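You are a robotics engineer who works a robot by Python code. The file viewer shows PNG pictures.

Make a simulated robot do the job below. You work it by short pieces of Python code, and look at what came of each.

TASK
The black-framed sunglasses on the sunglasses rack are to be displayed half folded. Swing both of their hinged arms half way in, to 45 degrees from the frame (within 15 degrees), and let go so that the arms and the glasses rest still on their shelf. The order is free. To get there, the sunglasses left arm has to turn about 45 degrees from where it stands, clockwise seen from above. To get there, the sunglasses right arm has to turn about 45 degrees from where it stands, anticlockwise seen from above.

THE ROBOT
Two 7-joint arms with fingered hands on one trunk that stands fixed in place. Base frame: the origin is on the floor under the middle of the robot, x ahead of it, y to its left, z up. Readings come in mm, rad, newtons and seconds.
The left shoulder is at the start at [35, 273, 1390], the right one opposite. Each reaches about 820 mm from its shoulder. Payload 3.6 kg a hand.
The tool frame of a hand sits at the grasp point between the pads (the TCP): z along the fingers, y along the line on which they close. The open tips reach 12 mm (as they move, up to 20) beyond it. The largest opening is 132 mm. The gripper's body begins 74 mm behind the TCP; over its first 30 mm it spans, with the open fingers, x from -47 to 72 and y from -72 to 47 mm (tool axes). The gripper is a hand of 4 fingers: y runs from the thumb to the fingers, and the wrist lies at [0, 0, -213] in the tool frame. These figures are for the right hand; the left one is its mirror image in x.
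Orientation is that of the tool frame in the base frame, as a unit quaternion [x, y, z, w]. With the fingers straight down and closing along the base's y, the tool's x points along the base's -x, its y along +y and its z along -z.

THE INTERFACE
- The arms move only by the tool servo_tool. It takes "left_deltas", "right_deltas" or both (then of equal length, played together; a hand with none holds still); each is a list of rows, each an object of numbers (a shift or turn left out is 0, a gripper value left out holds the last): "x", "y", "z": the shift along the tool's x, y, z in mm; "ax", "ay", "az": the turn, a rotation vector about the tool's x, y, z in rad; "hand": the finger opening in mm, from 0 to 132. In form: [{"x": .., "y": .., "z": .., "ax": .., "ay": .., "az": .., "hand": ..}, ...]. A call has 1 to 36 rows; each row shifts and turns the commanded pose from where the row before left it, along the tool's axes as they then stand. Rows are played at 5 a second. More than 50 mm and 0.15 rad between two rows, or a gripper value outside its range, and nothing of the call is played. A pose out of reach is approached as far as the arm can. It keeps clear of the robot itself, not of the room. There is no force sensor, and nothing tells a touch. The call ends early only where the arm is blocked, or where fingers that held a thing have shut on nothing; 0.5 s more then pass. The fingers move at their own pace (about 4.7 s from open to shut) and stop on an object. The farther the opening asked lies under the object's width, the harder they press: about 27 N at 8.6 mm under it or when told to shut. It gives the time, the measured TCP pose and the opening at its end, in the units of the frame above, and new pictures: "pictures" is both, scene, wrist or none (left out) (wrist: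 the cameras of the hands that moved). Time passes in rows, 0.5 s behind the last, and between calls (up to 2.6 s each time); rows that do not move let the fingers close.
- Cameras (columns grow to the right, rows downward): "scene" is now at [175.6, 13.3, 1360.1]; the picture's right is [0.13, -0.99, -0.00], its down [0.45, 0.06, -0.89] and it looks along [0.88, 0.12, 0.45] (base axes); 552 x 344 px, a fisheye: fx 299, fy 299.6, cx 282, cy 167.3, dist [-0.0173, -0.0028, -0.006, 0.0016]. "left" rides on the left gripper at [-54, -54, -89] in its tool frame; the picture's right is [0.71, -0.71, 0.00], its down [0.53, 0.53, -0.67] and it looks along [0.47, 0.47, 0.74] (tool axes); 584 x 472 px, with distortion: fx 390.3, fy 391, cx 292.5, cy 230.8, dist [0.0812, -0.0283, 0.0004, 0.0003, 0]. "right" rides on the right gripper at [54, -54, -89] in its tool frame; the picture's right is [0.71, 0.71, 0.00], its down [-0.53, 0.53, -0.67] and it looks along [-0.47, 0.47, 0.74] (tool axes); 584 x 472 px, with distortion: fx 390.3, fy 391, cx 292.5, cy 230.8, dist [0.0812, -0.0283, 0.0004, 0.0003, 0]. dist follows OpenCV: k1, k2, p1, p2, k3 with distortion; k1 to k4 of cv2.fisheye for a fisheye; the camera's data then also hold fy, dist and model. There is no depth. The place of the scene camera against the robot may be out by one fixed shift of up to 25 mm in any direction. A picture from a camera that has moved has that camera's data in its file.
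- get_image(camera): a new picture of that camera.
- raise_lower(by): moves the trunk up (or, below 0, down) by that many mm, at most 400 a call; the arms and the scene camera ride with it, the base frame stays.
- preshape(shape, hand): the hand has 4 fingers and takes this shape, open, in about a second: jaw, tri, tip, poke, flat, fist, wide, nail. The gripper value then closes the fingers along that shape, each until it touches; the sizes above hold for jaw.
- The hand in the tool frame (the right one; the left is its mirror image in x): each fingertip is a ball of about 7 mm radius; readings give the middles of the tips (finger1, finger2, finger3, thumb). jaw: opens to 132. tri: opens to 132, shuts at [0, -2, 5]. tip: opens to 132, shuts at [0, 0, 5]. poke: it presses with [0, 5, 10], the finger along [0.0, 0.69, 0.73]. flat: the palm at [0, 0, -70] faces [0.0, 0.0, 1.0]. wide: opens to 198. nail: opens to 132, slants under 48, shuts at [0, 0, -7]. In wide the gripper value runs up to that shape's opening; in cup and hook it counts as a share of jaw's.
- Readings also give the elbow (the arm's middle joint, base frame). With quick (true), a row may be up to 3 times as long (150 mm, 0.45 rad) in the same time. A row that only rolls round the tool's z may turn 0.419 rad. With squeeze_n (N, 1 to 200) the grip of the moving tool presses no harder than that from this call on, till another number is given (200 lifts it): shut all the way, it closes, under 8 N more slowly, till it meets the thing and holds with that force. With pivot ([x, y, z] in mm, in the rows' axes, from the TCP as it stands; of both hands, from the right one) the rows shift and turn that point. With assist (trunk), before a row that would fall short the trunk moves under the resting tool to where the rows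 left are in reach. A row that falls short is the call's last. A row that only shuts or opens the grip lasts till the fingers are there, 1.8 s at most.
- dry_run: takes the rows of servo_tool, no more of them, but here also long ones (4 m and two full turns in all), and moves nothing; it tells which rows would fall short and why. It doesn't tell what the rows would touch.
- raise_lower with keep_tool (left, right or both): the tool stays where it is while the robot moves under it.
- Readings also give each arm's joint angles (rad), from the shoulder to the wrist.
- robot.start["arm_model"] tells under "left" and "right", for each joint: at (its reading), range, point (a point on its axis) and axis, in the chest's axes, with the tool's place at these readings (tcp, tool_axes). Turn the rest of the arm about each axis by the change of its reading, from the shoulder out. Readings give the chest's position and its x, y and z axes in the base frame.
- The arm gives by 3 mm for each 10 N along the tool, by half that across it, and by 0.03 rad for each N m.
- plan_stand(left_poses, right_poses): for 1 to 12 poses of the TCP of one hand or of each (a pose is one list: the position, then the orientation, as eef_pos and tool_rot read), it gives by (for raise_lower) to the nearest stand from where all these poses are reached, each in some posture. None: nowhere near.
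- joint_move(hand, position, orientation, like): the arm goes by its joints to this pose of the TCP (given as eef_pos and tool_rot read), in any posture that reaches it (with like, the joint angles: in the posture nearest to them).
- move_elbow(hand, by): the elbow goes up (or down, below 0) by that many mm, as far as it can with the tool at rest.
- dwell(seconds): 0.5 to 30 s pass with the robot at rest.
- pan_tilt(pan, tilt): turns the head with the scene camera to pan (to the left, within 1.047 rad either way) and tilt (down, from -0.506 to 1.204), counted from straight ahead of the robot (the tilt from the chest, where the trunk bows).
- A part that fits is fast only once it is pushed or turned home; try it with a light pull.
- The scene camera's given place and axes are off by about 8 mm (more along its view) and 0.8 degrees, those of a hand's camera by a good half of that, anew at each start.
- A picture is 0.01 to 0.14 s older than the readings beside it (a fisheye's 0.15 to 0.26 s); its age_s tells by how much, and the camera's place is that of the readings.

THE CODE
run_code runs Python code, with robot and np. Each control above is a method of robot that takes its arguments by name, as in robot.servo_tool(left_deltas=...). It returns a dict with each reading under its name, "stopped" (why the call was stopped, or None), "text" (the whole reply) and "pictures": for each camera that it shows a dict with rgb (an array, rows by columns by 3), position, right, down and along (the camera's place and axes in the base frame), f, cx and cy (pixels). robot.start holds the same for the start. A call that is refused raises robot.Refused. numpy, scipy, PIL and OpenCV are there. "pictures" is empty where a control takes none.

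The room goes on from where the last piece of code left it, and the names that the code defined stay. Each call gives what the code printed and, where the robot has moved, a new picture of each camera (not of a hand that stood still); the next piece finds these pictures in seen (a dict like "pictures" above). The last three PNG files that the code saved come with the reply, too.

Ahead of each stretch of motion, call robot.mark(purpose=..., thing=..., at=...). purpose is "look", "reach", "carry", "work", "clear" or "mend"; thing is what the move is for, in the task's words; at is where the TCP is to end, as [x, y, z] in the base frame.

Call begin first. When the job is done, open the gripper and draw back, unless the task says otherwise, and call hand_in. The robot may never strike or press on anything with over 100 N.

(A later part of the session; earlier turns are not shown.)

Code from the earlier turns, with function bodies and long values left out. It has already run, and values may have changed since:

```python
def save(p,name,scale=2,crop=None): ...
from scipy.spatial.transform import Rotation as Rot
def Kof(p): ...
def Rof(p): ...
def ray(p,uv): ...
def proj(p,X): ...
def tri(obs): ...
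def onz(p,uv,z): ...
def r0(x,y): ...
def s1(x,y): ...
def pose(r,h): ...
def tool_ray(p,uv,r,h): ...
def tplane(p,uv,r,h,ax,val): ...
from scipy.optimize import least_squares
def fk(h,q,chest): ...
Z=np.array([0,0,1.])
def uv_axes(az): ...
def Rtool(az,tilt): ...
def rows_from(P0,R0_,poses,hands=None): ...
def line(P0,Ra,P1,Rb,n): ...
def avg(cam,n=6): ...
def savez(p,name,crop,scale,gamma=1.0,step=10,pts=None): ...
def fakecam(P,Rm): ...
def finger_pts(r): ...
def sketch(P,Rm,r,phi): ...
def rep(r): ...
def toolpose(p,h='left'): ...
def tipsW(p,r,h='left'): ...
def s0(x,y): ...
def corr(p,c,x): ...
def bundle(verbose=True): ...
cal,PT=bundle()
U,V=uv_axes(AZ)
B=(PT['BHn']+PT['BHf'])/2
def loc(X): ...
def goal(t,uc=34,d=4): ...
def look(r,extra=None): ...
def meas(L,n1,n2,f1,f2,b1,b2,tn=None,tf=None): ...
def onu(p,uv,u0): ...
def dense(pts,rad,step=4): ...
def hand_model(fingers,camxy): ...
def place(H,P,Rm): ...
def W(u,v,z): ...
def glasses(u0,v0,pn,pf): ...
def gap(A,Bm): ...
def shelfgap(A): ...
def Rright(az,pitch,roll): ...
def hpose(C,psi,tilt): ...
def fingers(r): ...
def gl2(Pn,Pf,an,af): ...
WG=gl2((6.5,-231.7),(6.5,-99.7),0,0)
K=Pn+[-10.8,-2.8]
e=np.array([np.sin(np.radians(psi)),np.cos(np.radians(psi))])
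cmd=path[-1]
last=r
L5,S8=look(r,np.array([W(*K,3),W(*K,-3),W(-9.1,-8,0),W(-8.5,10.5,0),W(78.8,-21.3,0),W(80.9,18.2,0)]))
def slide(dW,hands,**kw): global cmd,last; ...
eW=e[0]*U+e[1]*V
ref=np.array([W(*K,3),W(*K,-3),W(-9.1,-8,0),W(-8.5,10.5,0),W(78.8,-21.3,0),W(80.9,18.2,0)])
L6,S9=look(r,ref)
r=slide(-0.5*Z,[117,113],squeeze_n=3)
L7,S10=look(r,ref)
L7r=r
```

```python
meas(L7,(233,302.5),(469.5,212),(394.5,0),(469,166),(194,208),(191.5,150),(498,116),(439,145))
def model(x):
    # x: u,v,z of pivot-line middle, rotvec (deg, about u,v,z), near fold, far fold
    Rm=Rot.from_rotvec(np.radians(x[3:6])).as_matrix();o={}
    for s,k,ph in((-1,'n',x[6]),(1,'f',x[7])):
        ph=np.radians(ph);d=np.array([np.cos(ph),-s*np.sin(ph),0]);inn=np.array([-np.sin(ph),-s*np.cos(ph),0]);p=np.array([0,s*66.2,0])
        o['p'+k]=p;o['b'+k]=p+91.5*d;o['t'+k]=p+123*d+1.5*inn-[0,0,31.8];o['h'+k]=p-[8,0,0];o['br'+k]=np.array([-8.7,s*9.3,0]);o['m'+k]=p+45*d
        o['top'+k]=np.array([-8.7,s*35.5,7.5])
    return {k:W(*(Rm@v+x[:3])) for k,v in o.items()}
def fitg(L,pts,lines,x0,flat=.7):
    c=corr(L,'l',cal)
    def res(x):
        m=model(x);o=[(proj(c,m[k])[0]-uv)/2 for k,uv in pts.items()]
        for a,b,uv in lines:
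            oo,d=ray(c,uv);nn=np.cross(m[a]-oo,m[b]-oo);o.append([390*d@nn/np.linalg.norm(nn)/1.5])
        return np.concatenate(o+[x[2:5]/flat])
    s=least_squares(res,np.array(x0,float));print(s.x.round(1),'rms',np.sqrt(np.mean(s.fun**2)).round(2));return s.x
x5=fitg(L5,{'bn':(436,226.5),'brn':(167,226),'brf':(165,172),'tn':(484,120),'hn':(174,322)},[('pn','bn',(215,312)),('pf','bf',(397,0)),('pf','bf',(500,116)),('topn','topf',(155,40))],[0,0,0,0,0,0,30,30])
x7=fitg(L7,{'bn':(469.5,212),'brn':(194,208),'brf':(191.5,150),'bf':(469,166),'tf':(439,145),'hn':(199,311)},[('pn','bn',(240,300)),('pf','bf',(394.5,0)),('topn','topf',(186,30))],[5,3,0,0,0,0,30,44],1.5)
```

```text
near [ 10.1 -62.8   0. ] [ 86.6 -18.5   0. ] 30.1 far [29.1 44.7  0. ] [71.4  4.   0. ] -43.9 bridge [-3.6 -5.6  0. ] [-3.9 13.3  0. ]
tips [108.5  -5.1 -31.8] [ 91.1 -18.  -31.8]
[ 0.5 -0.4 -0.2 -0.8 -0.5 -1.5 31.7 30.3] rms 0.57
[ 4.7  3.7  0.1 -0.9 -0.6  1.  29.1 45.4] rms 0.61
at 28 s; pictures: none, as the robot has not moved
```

```python
Pn,Pf=np.array([6.3,-63.4]),np.array([4.5,69.0])
BG=gl2(Pn,Pf,30.1,-44.2)
PL,RL=toolpose(L7);C0=((PL+6*RL[:,2])-B)@np.array([U,V,Z]).T
psi2=-34;e2=np.array([np.sin(np.radians(34)),-np.cos(np.radians(34))]);lean2=np.array([-e2[1],e2[0]])
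K2=Pf+[-10.8,2.8];n2=np.array([.5015,-.865]);Lc=((Pn-K2)@n2+10.5)/(e2@n2)
C2=np.r_[K2+(Lc-9)/2*e2+1.2*lean2,-5.0];print(C0,C2,(Lc+9)/2)
def swing(du,dv,N=16):
    path=[(PL,RL)]*3
    for i in range(1,N+1):
        s=i/N;s=s*s*(3-2*s);C=C0+(C2-C0)*s+np.array([du*np.sin(np.pi*s),dv*np.sin(2*np.pi*s),0]);path.append(hpose(C,35+(psi2-35)*s,20-3*s))
    return path
HM=[hand_model([fingers(min(76.5,59.5+3*(i+1)))]*4,(-54,-54)) for i in range(19)]
HM=[h[h[:,2]>-45] for h in HM]
for du in (-4,0,4):
    for dv in (-2,0,2,4):
        g=np.array([[gap(A,BG),gap(A,WG),shelfgap(A),600-np.linalg.norm(Pp-213*Rp[:,2]-[35,273,1430])] for H,(Pp,Rp) in list(zip(HM,swing(du,dv)))[3:] for A in [place(H,Pp,Rp)]])
        print(du,dv,g.min(0).round(1),g.argmin(0))
```

```text
[ 24.54467249 -21.44941491  -3.97943836] [29.67098148 20.61677684 -5.        ] 71.54753265420285
-4 -2 [3.1 1.8 8.1 6.1] [ 9  4  0 15]
-4 0 [1.3 3.8 8.1 6.1] [ 9  4  0 15]
-4 2 [-0.4  5.8  8.1  6.1] [ 9  4  0 15]
-4 4 [-2.1  7.8  8.1  6.1] [ 9  4  0 15]
0 -2 [3.2 1.8 7.9 6.1] [11  4  0 15]
0 0 [1.6 3.8 7.9 6.1] [11  4  0 15]
0 2 [-0.   5.7  7.9  6.1] [11  3  0 15]
0 4 [-1.6  7.3  7.9  6.1] [11  3  0 15]
4 -2 [3.1 2.  7.8 6.1] [12  3  0 15]
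4 0 [1.8 3.6 7.8 6.1] [11  3  0 15]
4 2 [0.2 5.3 7.8 6.1] [11  3  0 15]
4 4 [-1.4  6.9  7.8  6.1] [11  3  0 15]
at 28 s; pictures: none, as the robot has not moved
```

```python
N=16;path=[(PL,RL)]*3
for i in range(1,N+1):
    s=i/N;s=s*s*(3-2*s);C=C0+(C2-C0)*s+np.array([0,1.8*np.sin(np.pi*s)-.6*np.sin(2*np.pi*s),0]);path.append(hpose(C,35+(psi2-35)*s,20-3*s))
g=np.array([[gap(A,BG),gap(A,WG),shelfgap(A)] for H,(Pp,Rp) in list(zip(HM,path))[3:] for A in [place(H,Pp,Rp)]]);print(g.min(0).round(1))
rows=rows_from(PL,RL,path,[141]*len(path))
t=robot.dry_run(left_deltas=rows)['text'];assert t.startswith('every') and g.min()>2.5,t
robot.mark(purpose="reach",thing="sunglasses right arm",at=[float(x) for x in path[-1][0].round()])
r=robot.servo_tool(left_deltas=rows);cmd=path[-1];last=r;rep(r)
ref=np.vstack([list(model(x7).values()),[W(*K2,3),W(*K2,-3)]])
L8,S11=look(r,ref);L8r=r
```

```text
[2.9 4.4 7.9]
stopped None pos [ 608.2  -12.6 1352.2] err [ 0.9  0.1 -1.3] [ 0.04 -0.45 -0.26] w 136.7 [[-77.1, -0.5, 2.3], [0.0, 76.0, 2.5], [77.1, 0.8, 3.2], [-0.5, -76.6, 3.1]] [2.058, 0.175, -1.902, 0.579, -0.909, 1.318, 2.112] [1.1, -1.0, 1394.9]
tool off [ 2.8  0.6 -1.2] tips [[-31.1, -18.1, -25.7], [72.7, -40.8, -2.9], [92.2, 62.8, 19.5], [-12.4, 85.9, -3.5]]
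at 33 s; pictures: scene, left, a.png, c.png
```

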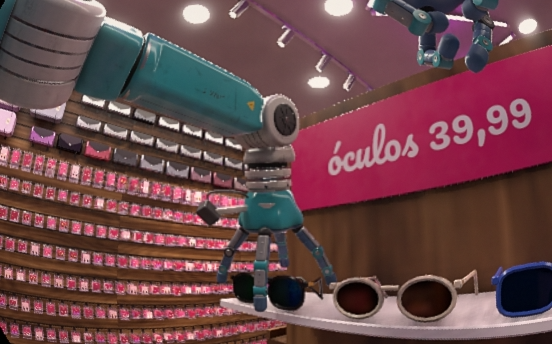

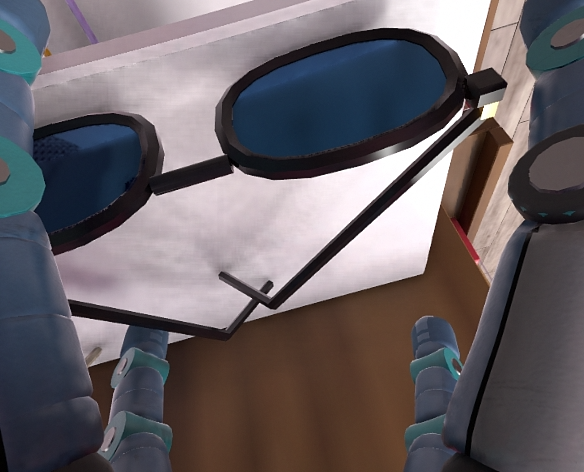

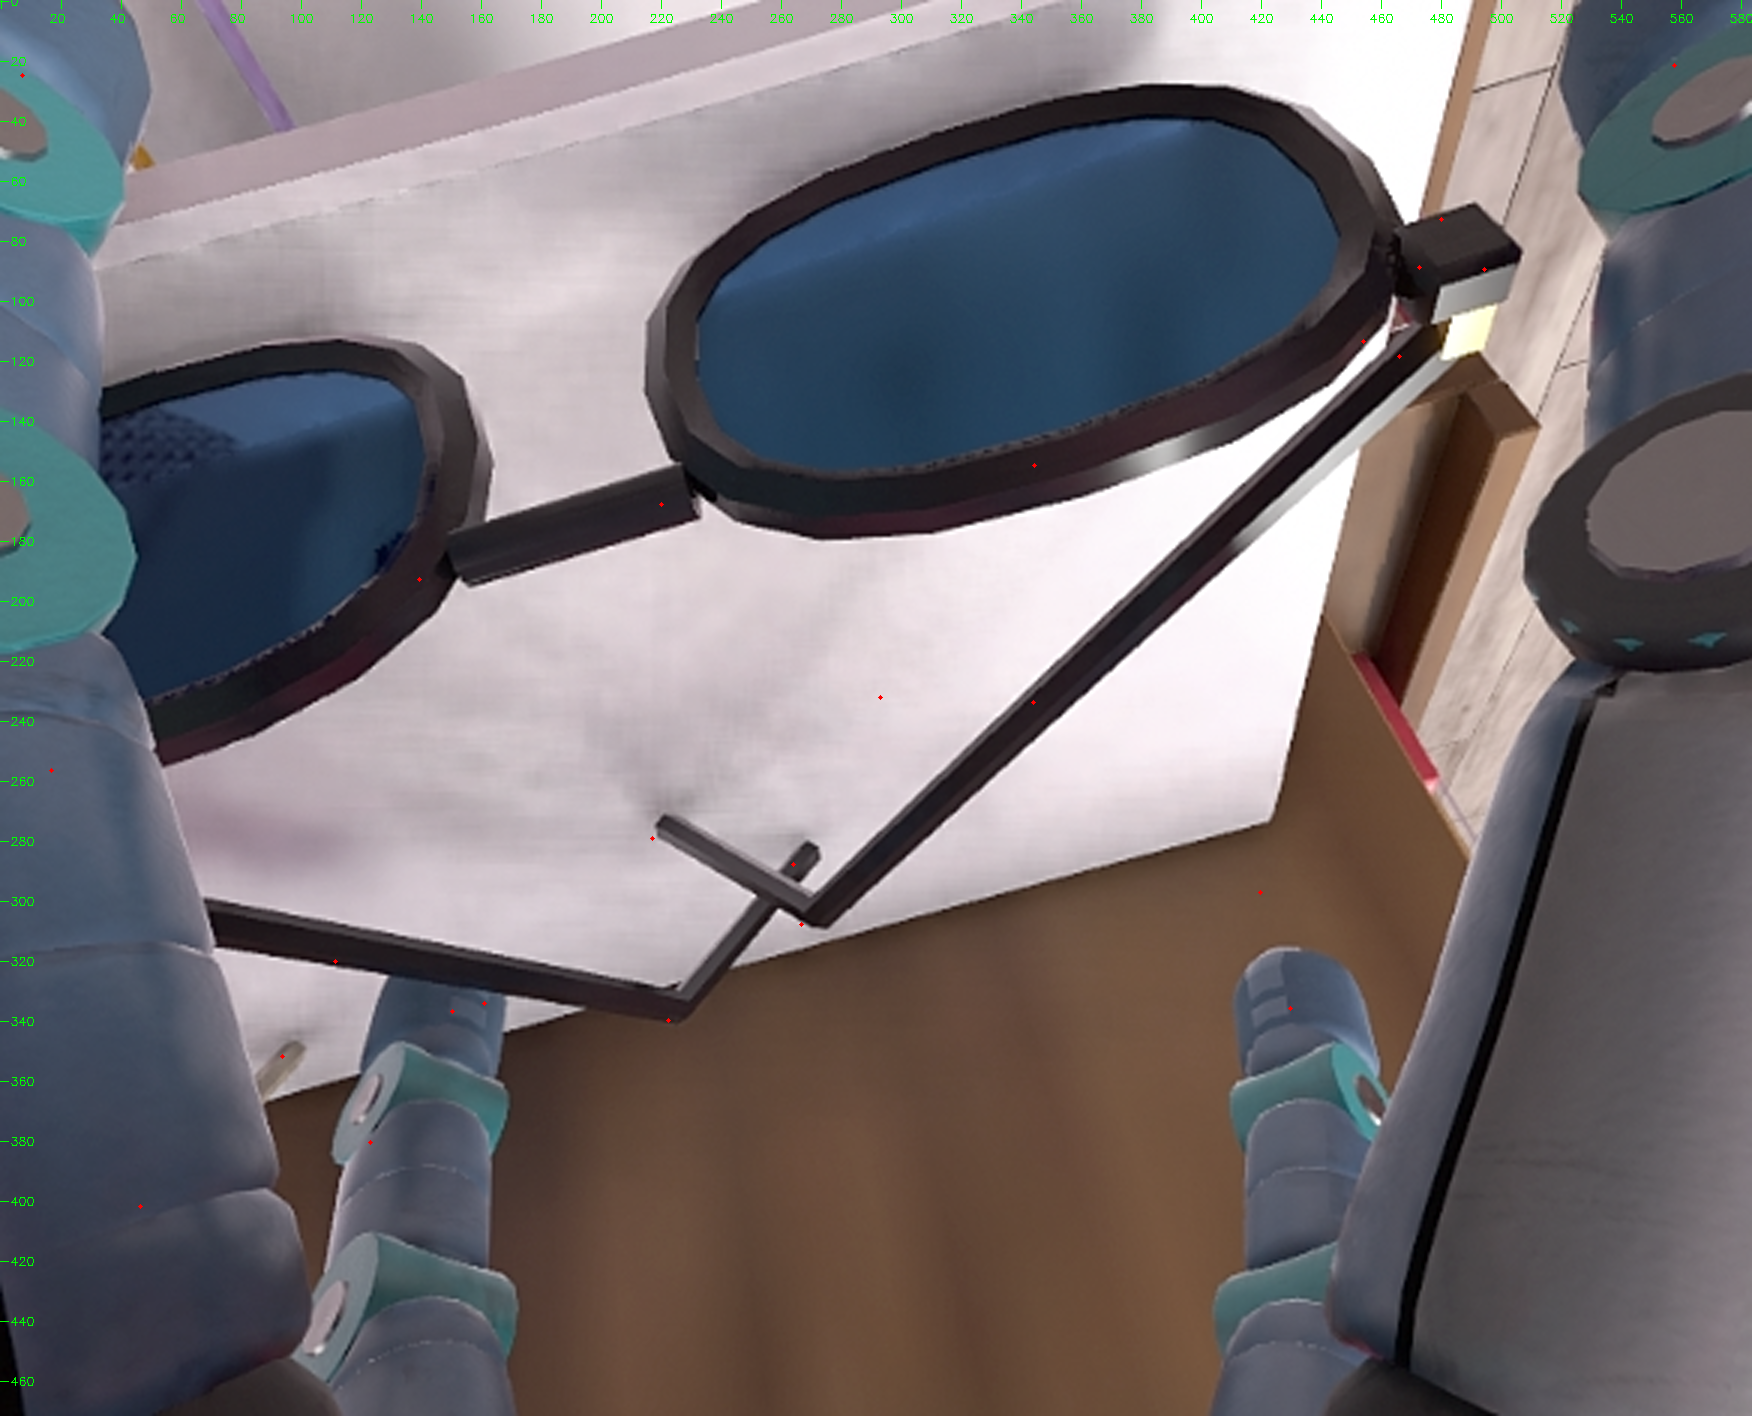

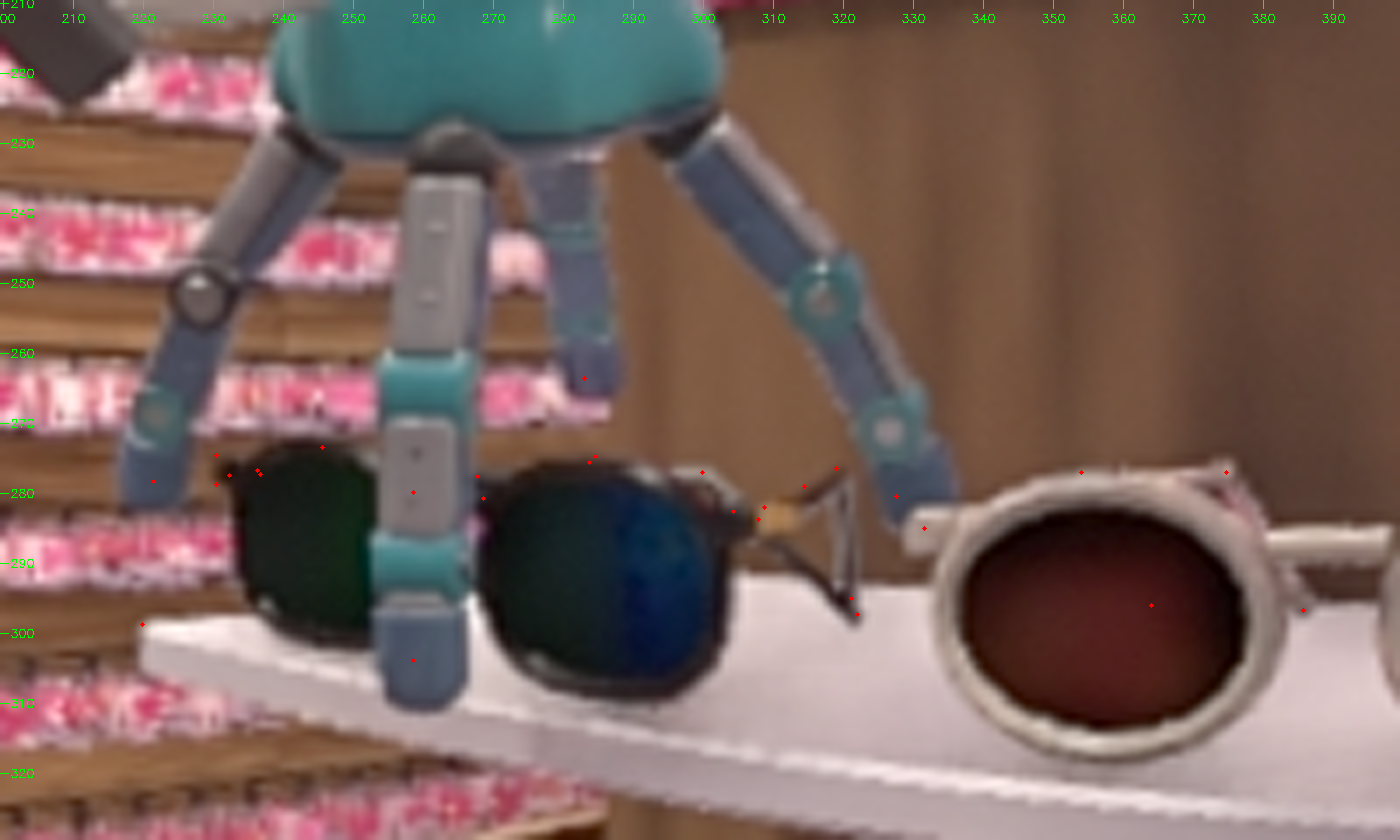

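```python
x8=fitg(L8,{'bn':(226,334),'brn':(152,186),'brf':(230,163),'bf':(272,304),'tf':(221,275),'tn':(269,283),'hf':(486,87)},[('pn','bn',(72,307.5)),('pf','bf',(450,141)),('pf','bf',(360,223))],x7)
c=corr(L8,'l',cal)
Kt,Kb=loc(onz(c,(506.5,85),B[2]+3)),loc(onz(c,(492,67.5),B[2]-3));print(Kt,Kb)
P8,R8=toolpose(L8)
Km=W(*((Kt+Kb)/2));print('corner in tool',(R8.T@(Km-P8)).round(1))
c5=corr(L5,'l',cal);P5,R5=toolpose(L5);print('first pinch corner in tool',(R5.T@(onz(c5,(169.5,331),B[2]+3)-3*Z-P5)).round(1))
print('thumb meas in tool',tplane(L7,(472,63),L7r,'left',2,5.7),tplane(L7,(103,69),L7r,'left',2,6))
```

```text
[ 4.2  6.3 -0.1 -0.5 -0.1  0.4 29.5 45.1] rms 0.45
[-6.4 74.2  3. ] [-6.7 74.2 -3. ]
corner in tool [ -1.  -63.6  -0.8]
first pinch corner in tool [-0.3 62.5  1.5]
thumb meas in tool [ -0.4 -60.1   5.7] [-60.2   2.1   6. ]
at 33 s; pictures: none, as the robot has not moved
```

```python
robot.mark(purpose="work",thing="sunglasses right arm",at=[float(x) for x in cmd[0].round()])
lw=lean2[0]*U+lean2[1]*V
tgt=(cmd[0]-1.2*lw,cmd[1]);hands=[136,131,127,123,119.5,116]
r=robot.servo_tool(left_deltas=rows_from(*cmd,[tgt]*len(hands),hands),squeeze_n=3);cmd=tgt;last=r;rep(r)
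L9,S12=look(r,np.array(list(model(x8).values())));L9r=r
```

```text
stopped None pos [ 607.3  -12.6 1352.7] err [ 1.1 -0.1 -0.8] [ 0.07 -0.34 -0.38] w 115.4 [[-62.1, 0.4, 5.8], [0.1, 63.0, 6.5], [62.0, -0.3, 5.8], [-0.7, -62.9, 5.9]] [2.063, 0.182, -1.902, 0.6, -0.911, 1.312, 2.121] [1.0, -0.8, 1394.9]
tool off [ 0.5  0.  -0.6] tips [[-20.1, -12.9, -23.9], [64.2, -31.9, -6.2], [78.1, 53.4, 13.0], [-6.4, 72.3, -5.5]]
at 36 s; pictures: scene, left, a.png, c.png
```

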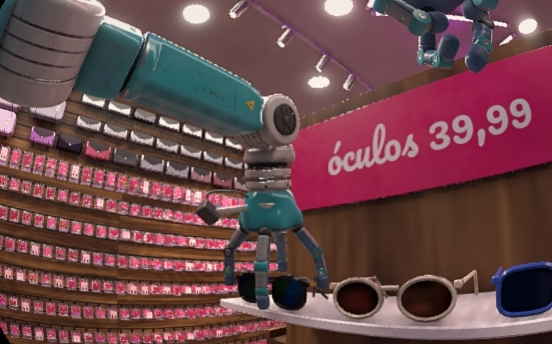

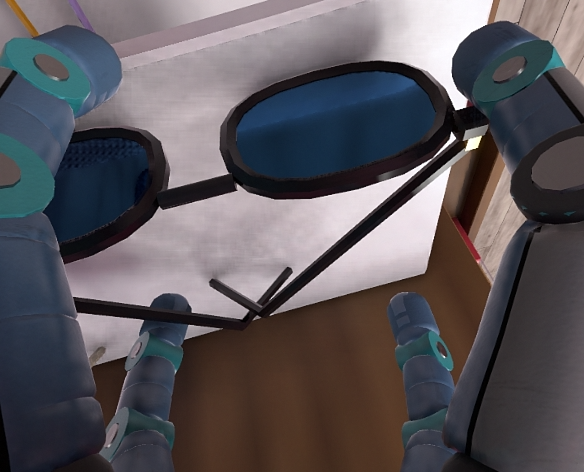

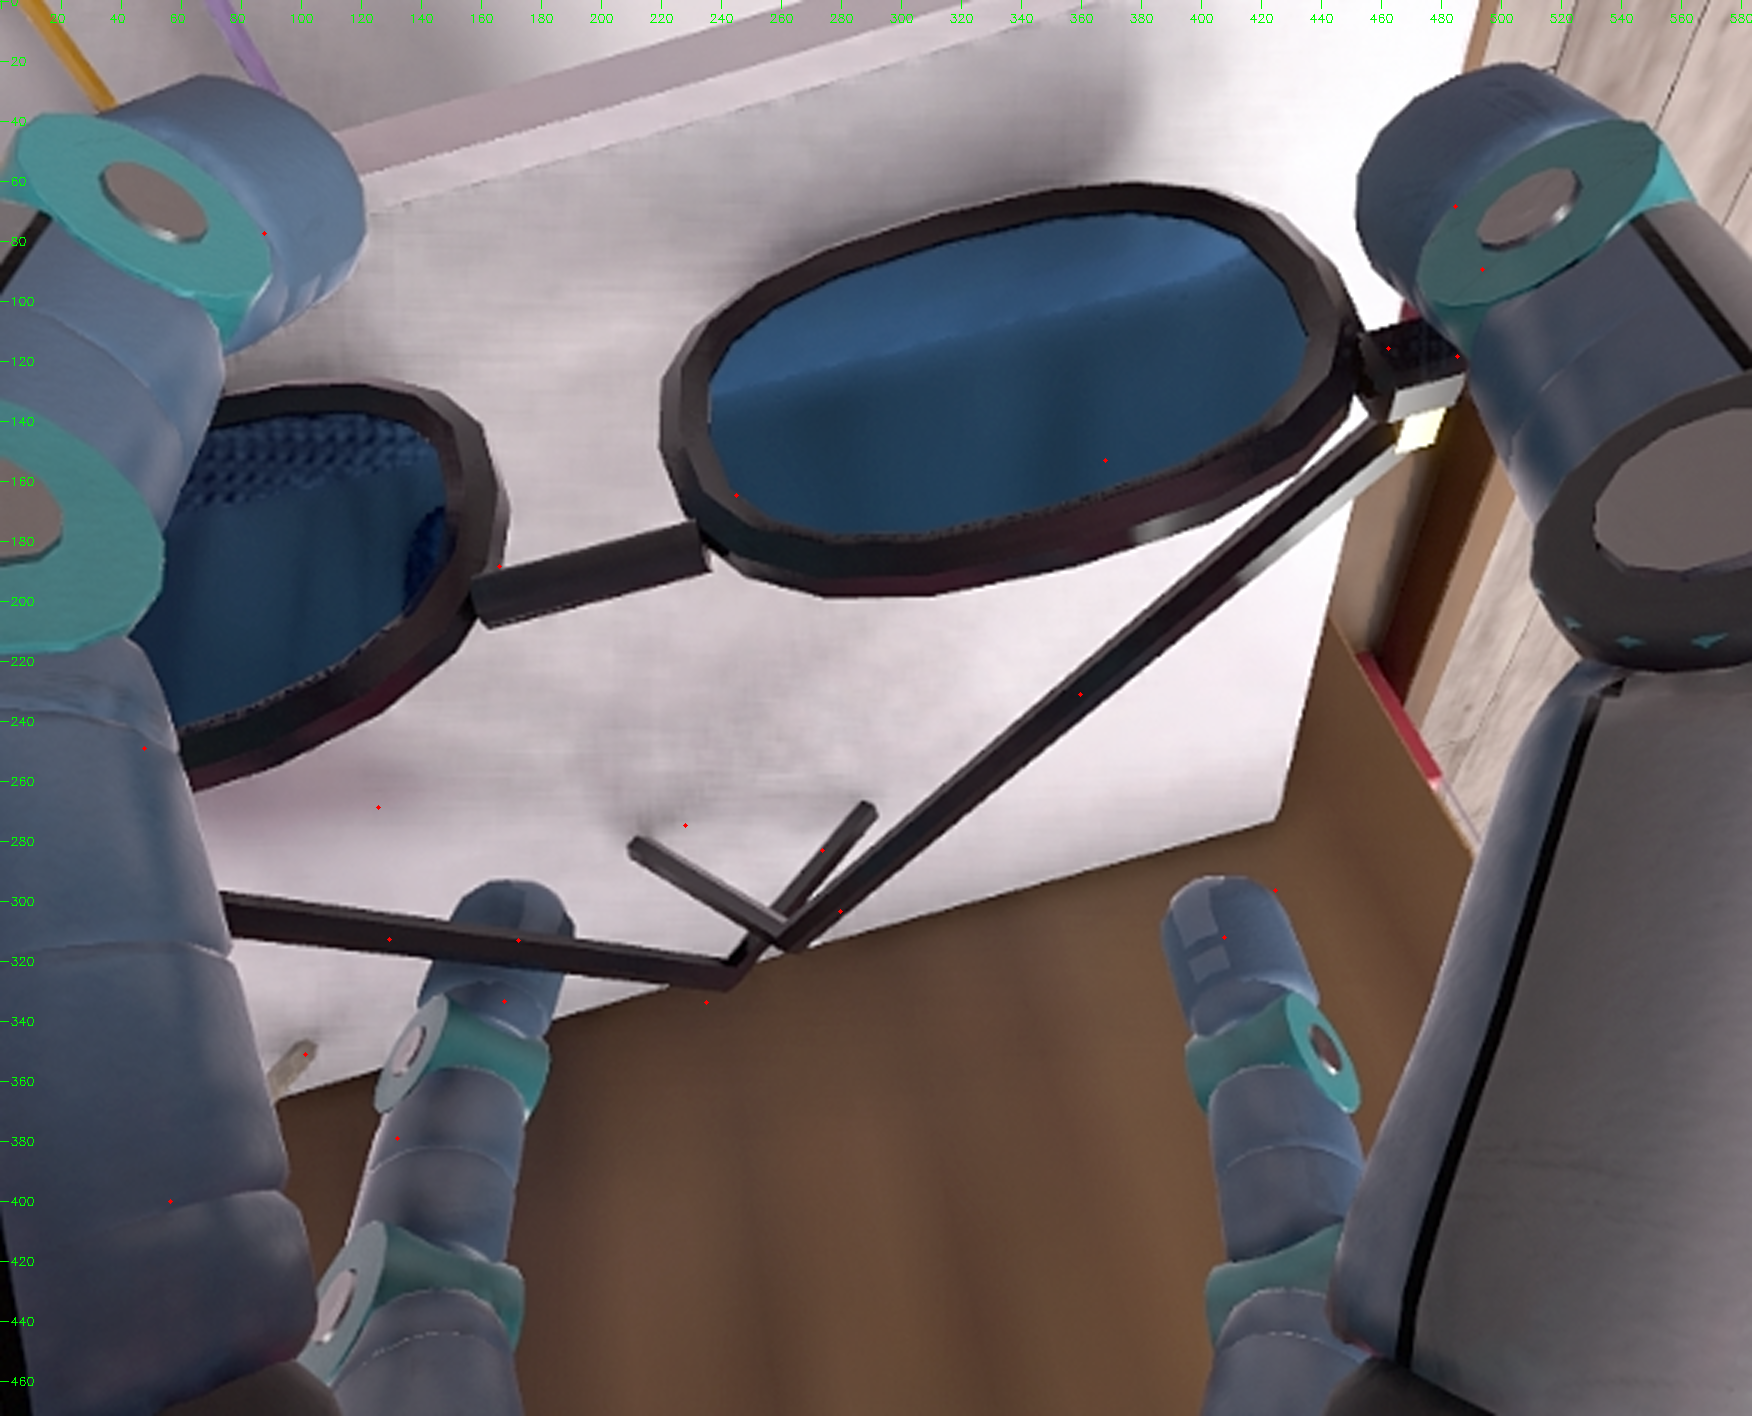

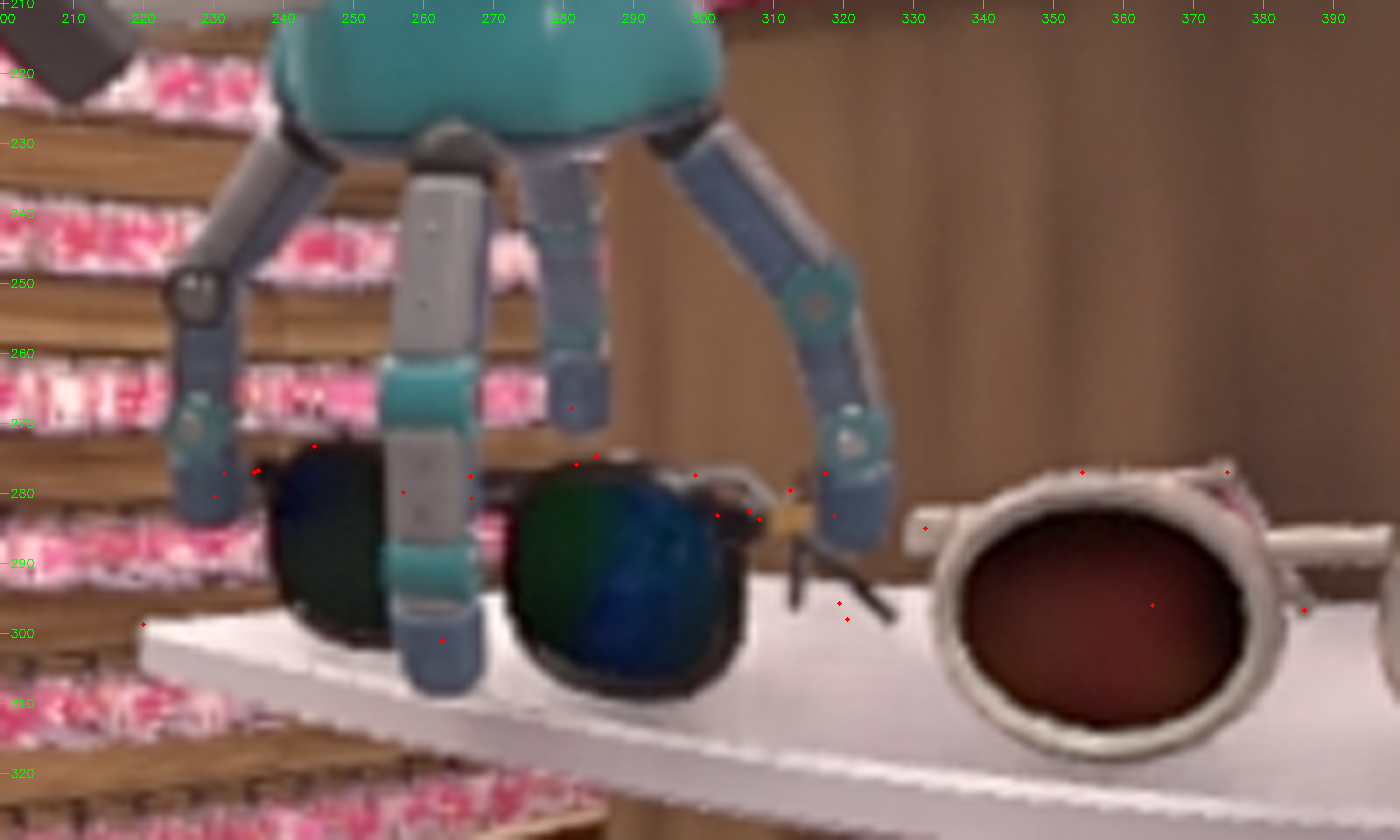

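```python
x9=fitg(L9,{'bn':(242,325),'brn':(159,200),'brf':(234,181),'bf':(263,312.5),'tf':(211.5,282),'tn':(289,270),'hf':(470,122)},[('pn','bn',(76,304.5)),('pf','bf',(430,174)),('pf','bf',(360,231.5))],x8,1.5)
def armgap(x):
    m=model(x);return gap(dense(np.array([m['pn'],m['bn'],m['tn']]),0,.5),dense(np.array([m['pf'],m['bf'],m['tf']]),0,.5))
for d in (0,1,2,3,4,5,6,7):
    x=x9.copy();x[6]+=d;print(x[6].round(1),armgap(x).round(1))
```

```text
[ 7.9  2.2  0.1 -0.4 -0.2 -2.8 39.9 45.1] rms 0.54
39.9 5.0
40.9 4.0
41.9 3.1
42.9 2.2
43.9 1.2
44.9 0.3
45.9 0.7
46.9 1.4
at 36 s; pictures: none, as the robot has not moved
```

```python
P,Rm=cmd
Pend=P-95*U+135*Z;c1_=P-75*Rm[:,2]
N=12;path=[(P,Rm)]*5
for i in range(1,N+1):
    s=i/N;s=s*s*(3-2*s);path.append(((1-s)**2*P+2*s*(1-s)*c1_+s*s*Pend,Rm))
m=model(x9);BG=gl2(loc(m['pn'])[:2],loc(m['pf'])[:2],x9[6]+x9[5],-x9[7]+x9[5])
H=hand_model([fingers(75)]*4,(-54,-54))
g=[round(gap(place(H,*p),BG),1) for p in path[4:]];print(g)
rows=rows_from(P,Rm,path,[145]*len(path))
t=robot.dry_run(left_deltas=rows)['text'];assert t.startswith('every') and min(g)>4,t
robot.mark(purpose="clear",thing="black-framed sunglasses",at=[float(x) for x in Pend.round()])
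r=robot.servo_tool(left_deltas=rows);cmd=path[-1];last=r;rep(r)
L10,S13=look(r,np.array(list(m.values())))
```

```text
[np.float64(8.7), np.float64(9.3), np.float64(11.9), np.float64(18.1), np.float64(28.1), np.float64(41.5), np.float64(56.9), np.float64(70.2), np.float64(81.6), np.float64(93.8), np.float64(104.8), np.float64(112.6), np.float64(115.5)]
stopped None pos [ 537.9   55.  1489. ] err [-0.4  1.1  0.5] [-0.05 -0.44 -0.39] w 143.0 [[-79.5, 0.3, 2.4], [0.7, 78.8, 1.4], [79.6, -0.1, 1.3], [0.0, -80.5, 1.7]] [2.323, 0.548, -1.854, 1.016, -0.873, 1.431, 2.203] [1.0, -0.9, 1394.9]
tool off [ 0.4  0.1 -0.2] tips [[-130.0, -22.6, 109.6], [-22.9, -45.6, 134.3], [-4.1, 61.8, 158.0], [-111.8, 86.6, 134.0]]
at 40 s; pictures: scene, left, a.png, c.png
```

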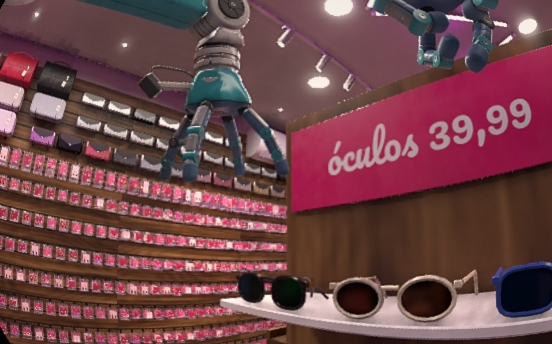

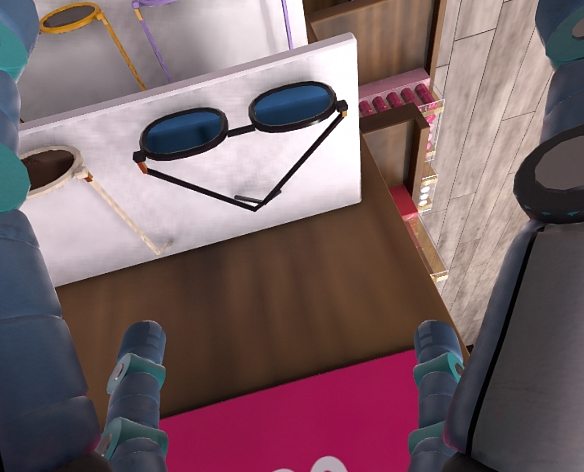

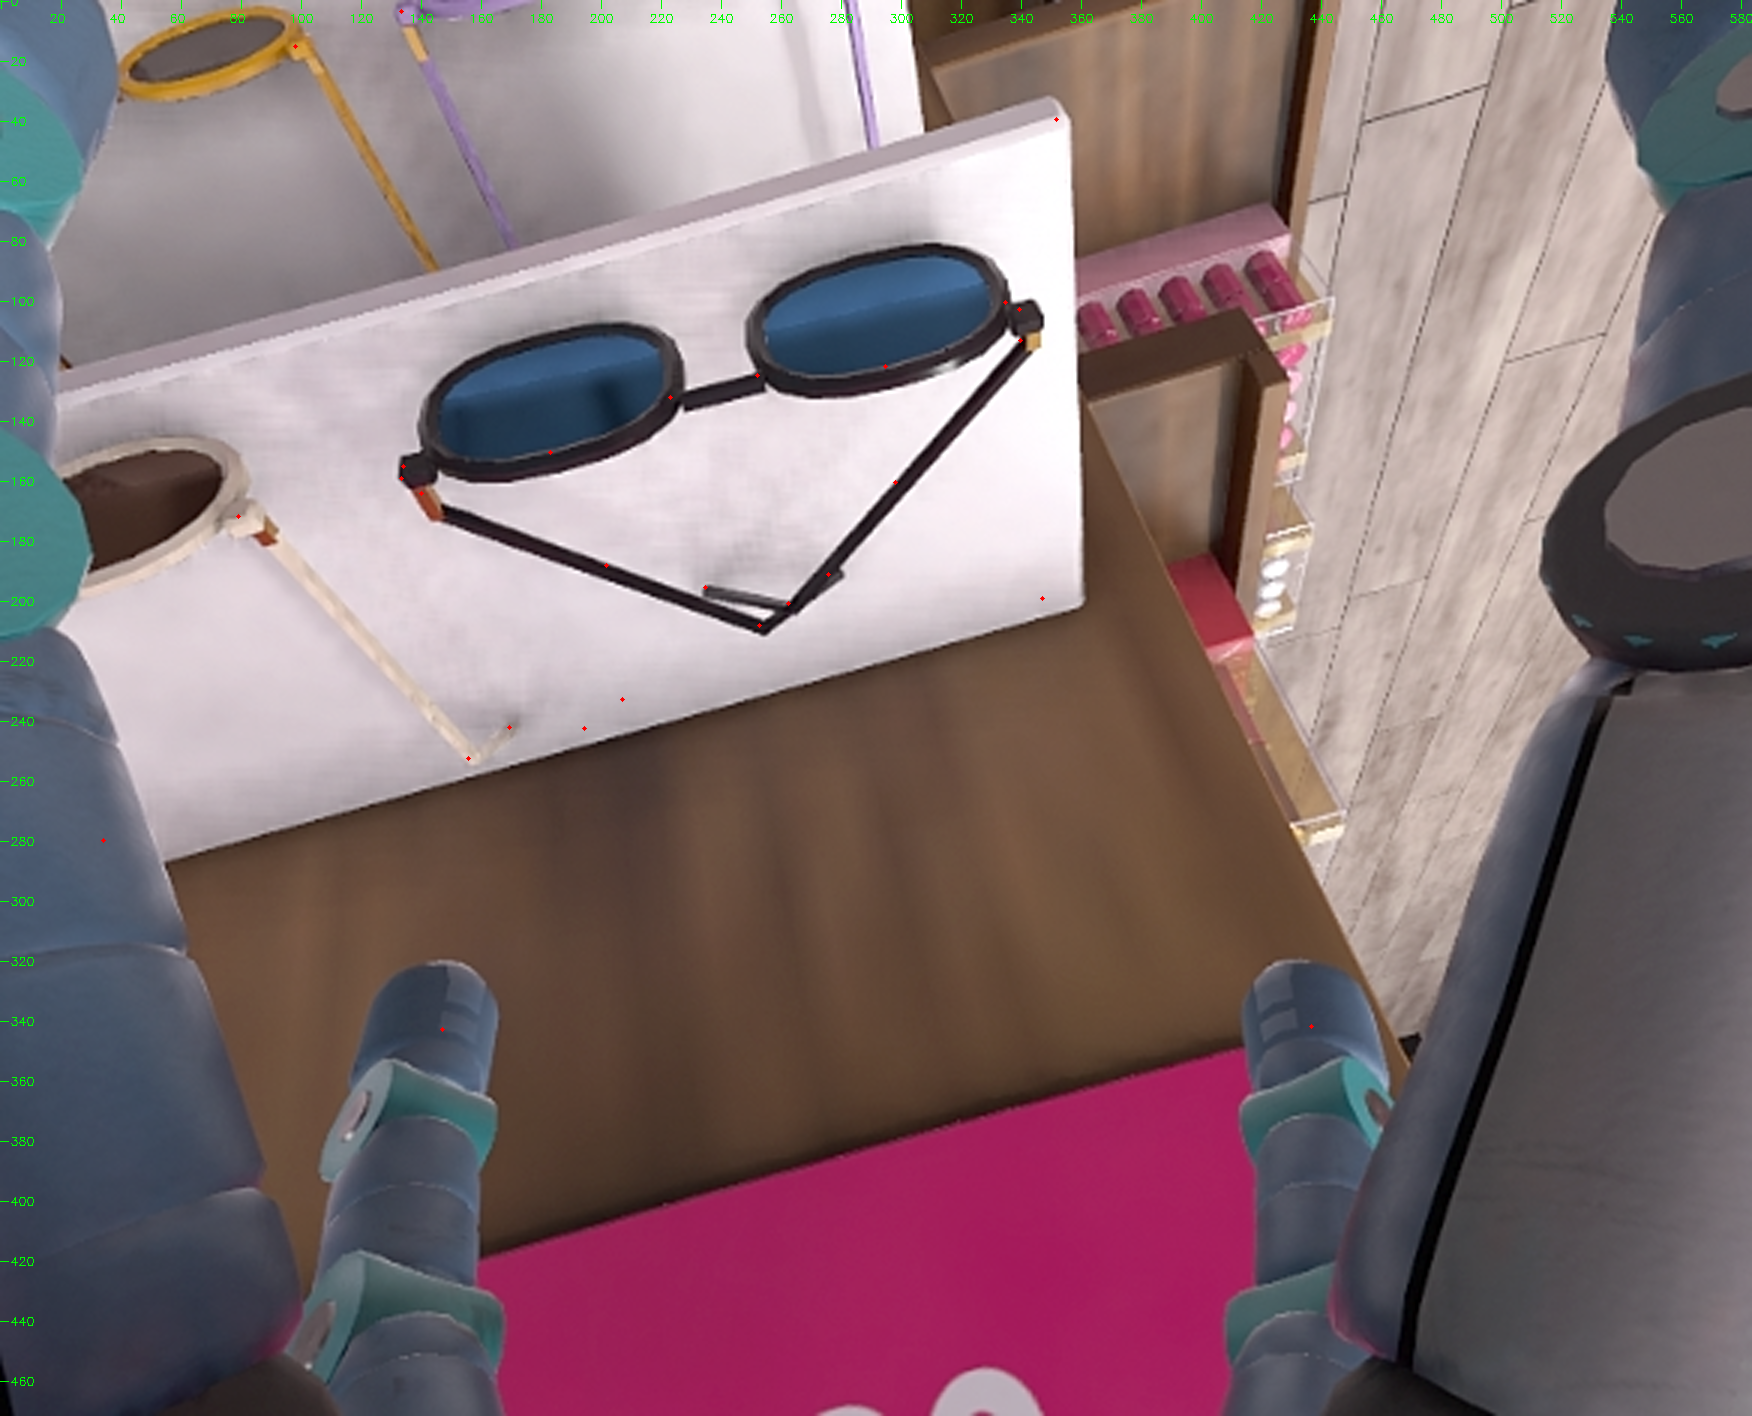

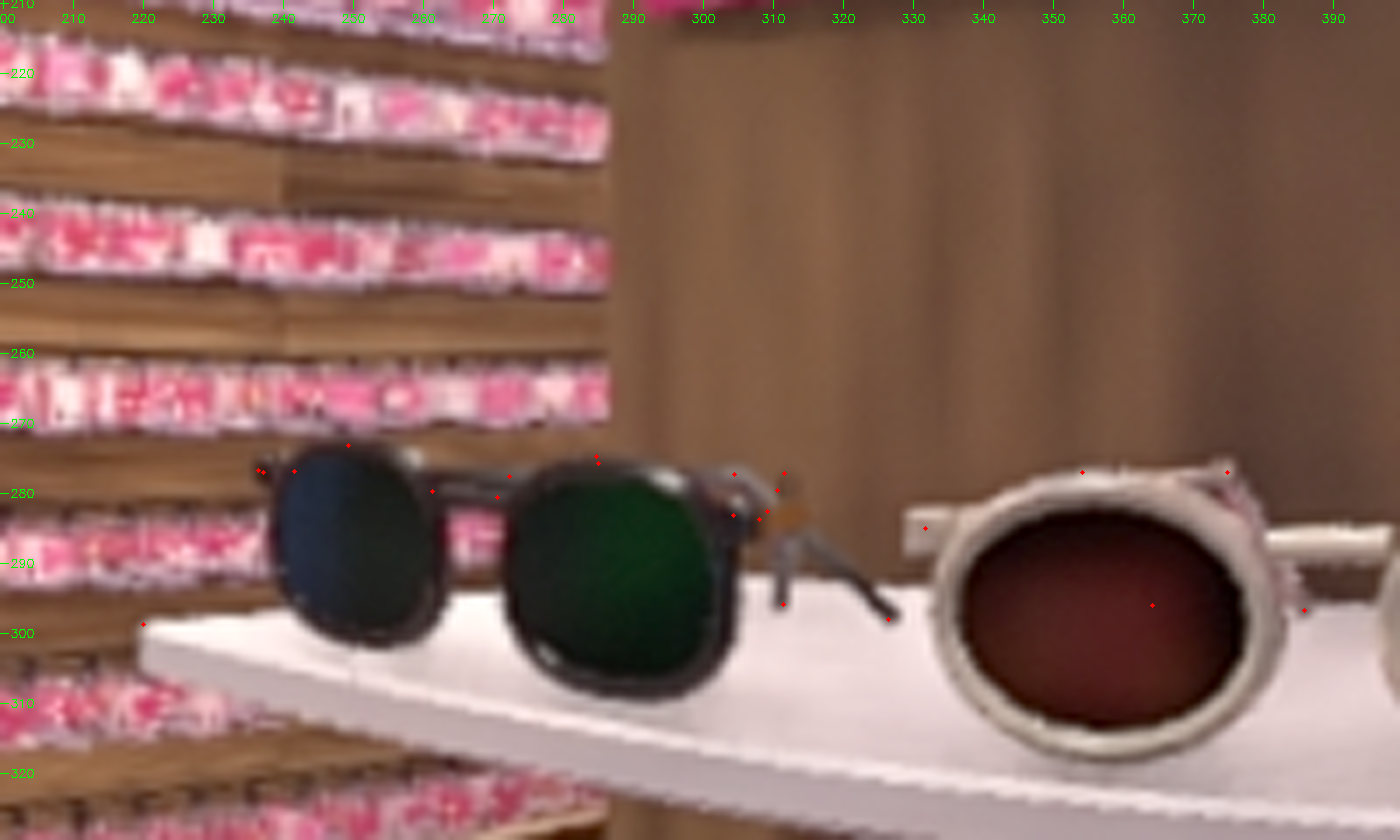

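```python
c=corr(L10,'l',cal);g=lambda uv:loc(onz(c,uv,B[2]))[:2]
hn,hf=g((139,156.3)),g((341.7,105.3));fr=(hf-hn)/np.linalg.norm(hf-hn)
def ang(a,b,d): w=g(b)-g(a);return np.degrees(np.arccos(w@d/np.linalg.norm(w))).round(1)
print(hn,hf,'right',ang((150,171),(254,208.5),fr),'left',ang((338,117.5),(264,202),-fr))
L11=avg('left',3);print('change',np.abs(L11['rgb'][70:220,125:355].astype(float)-L10['rgb'][70:220,125:355]).mean())
```

```text
[ -0.8 -61.7] [ 5.2 70.1] right 48.6 left 45.5
change 3.8560096618357487
at 40 s; pictures: none, as the robot has not moved
```

Request:
hand_in()

```text
Handed in.
```

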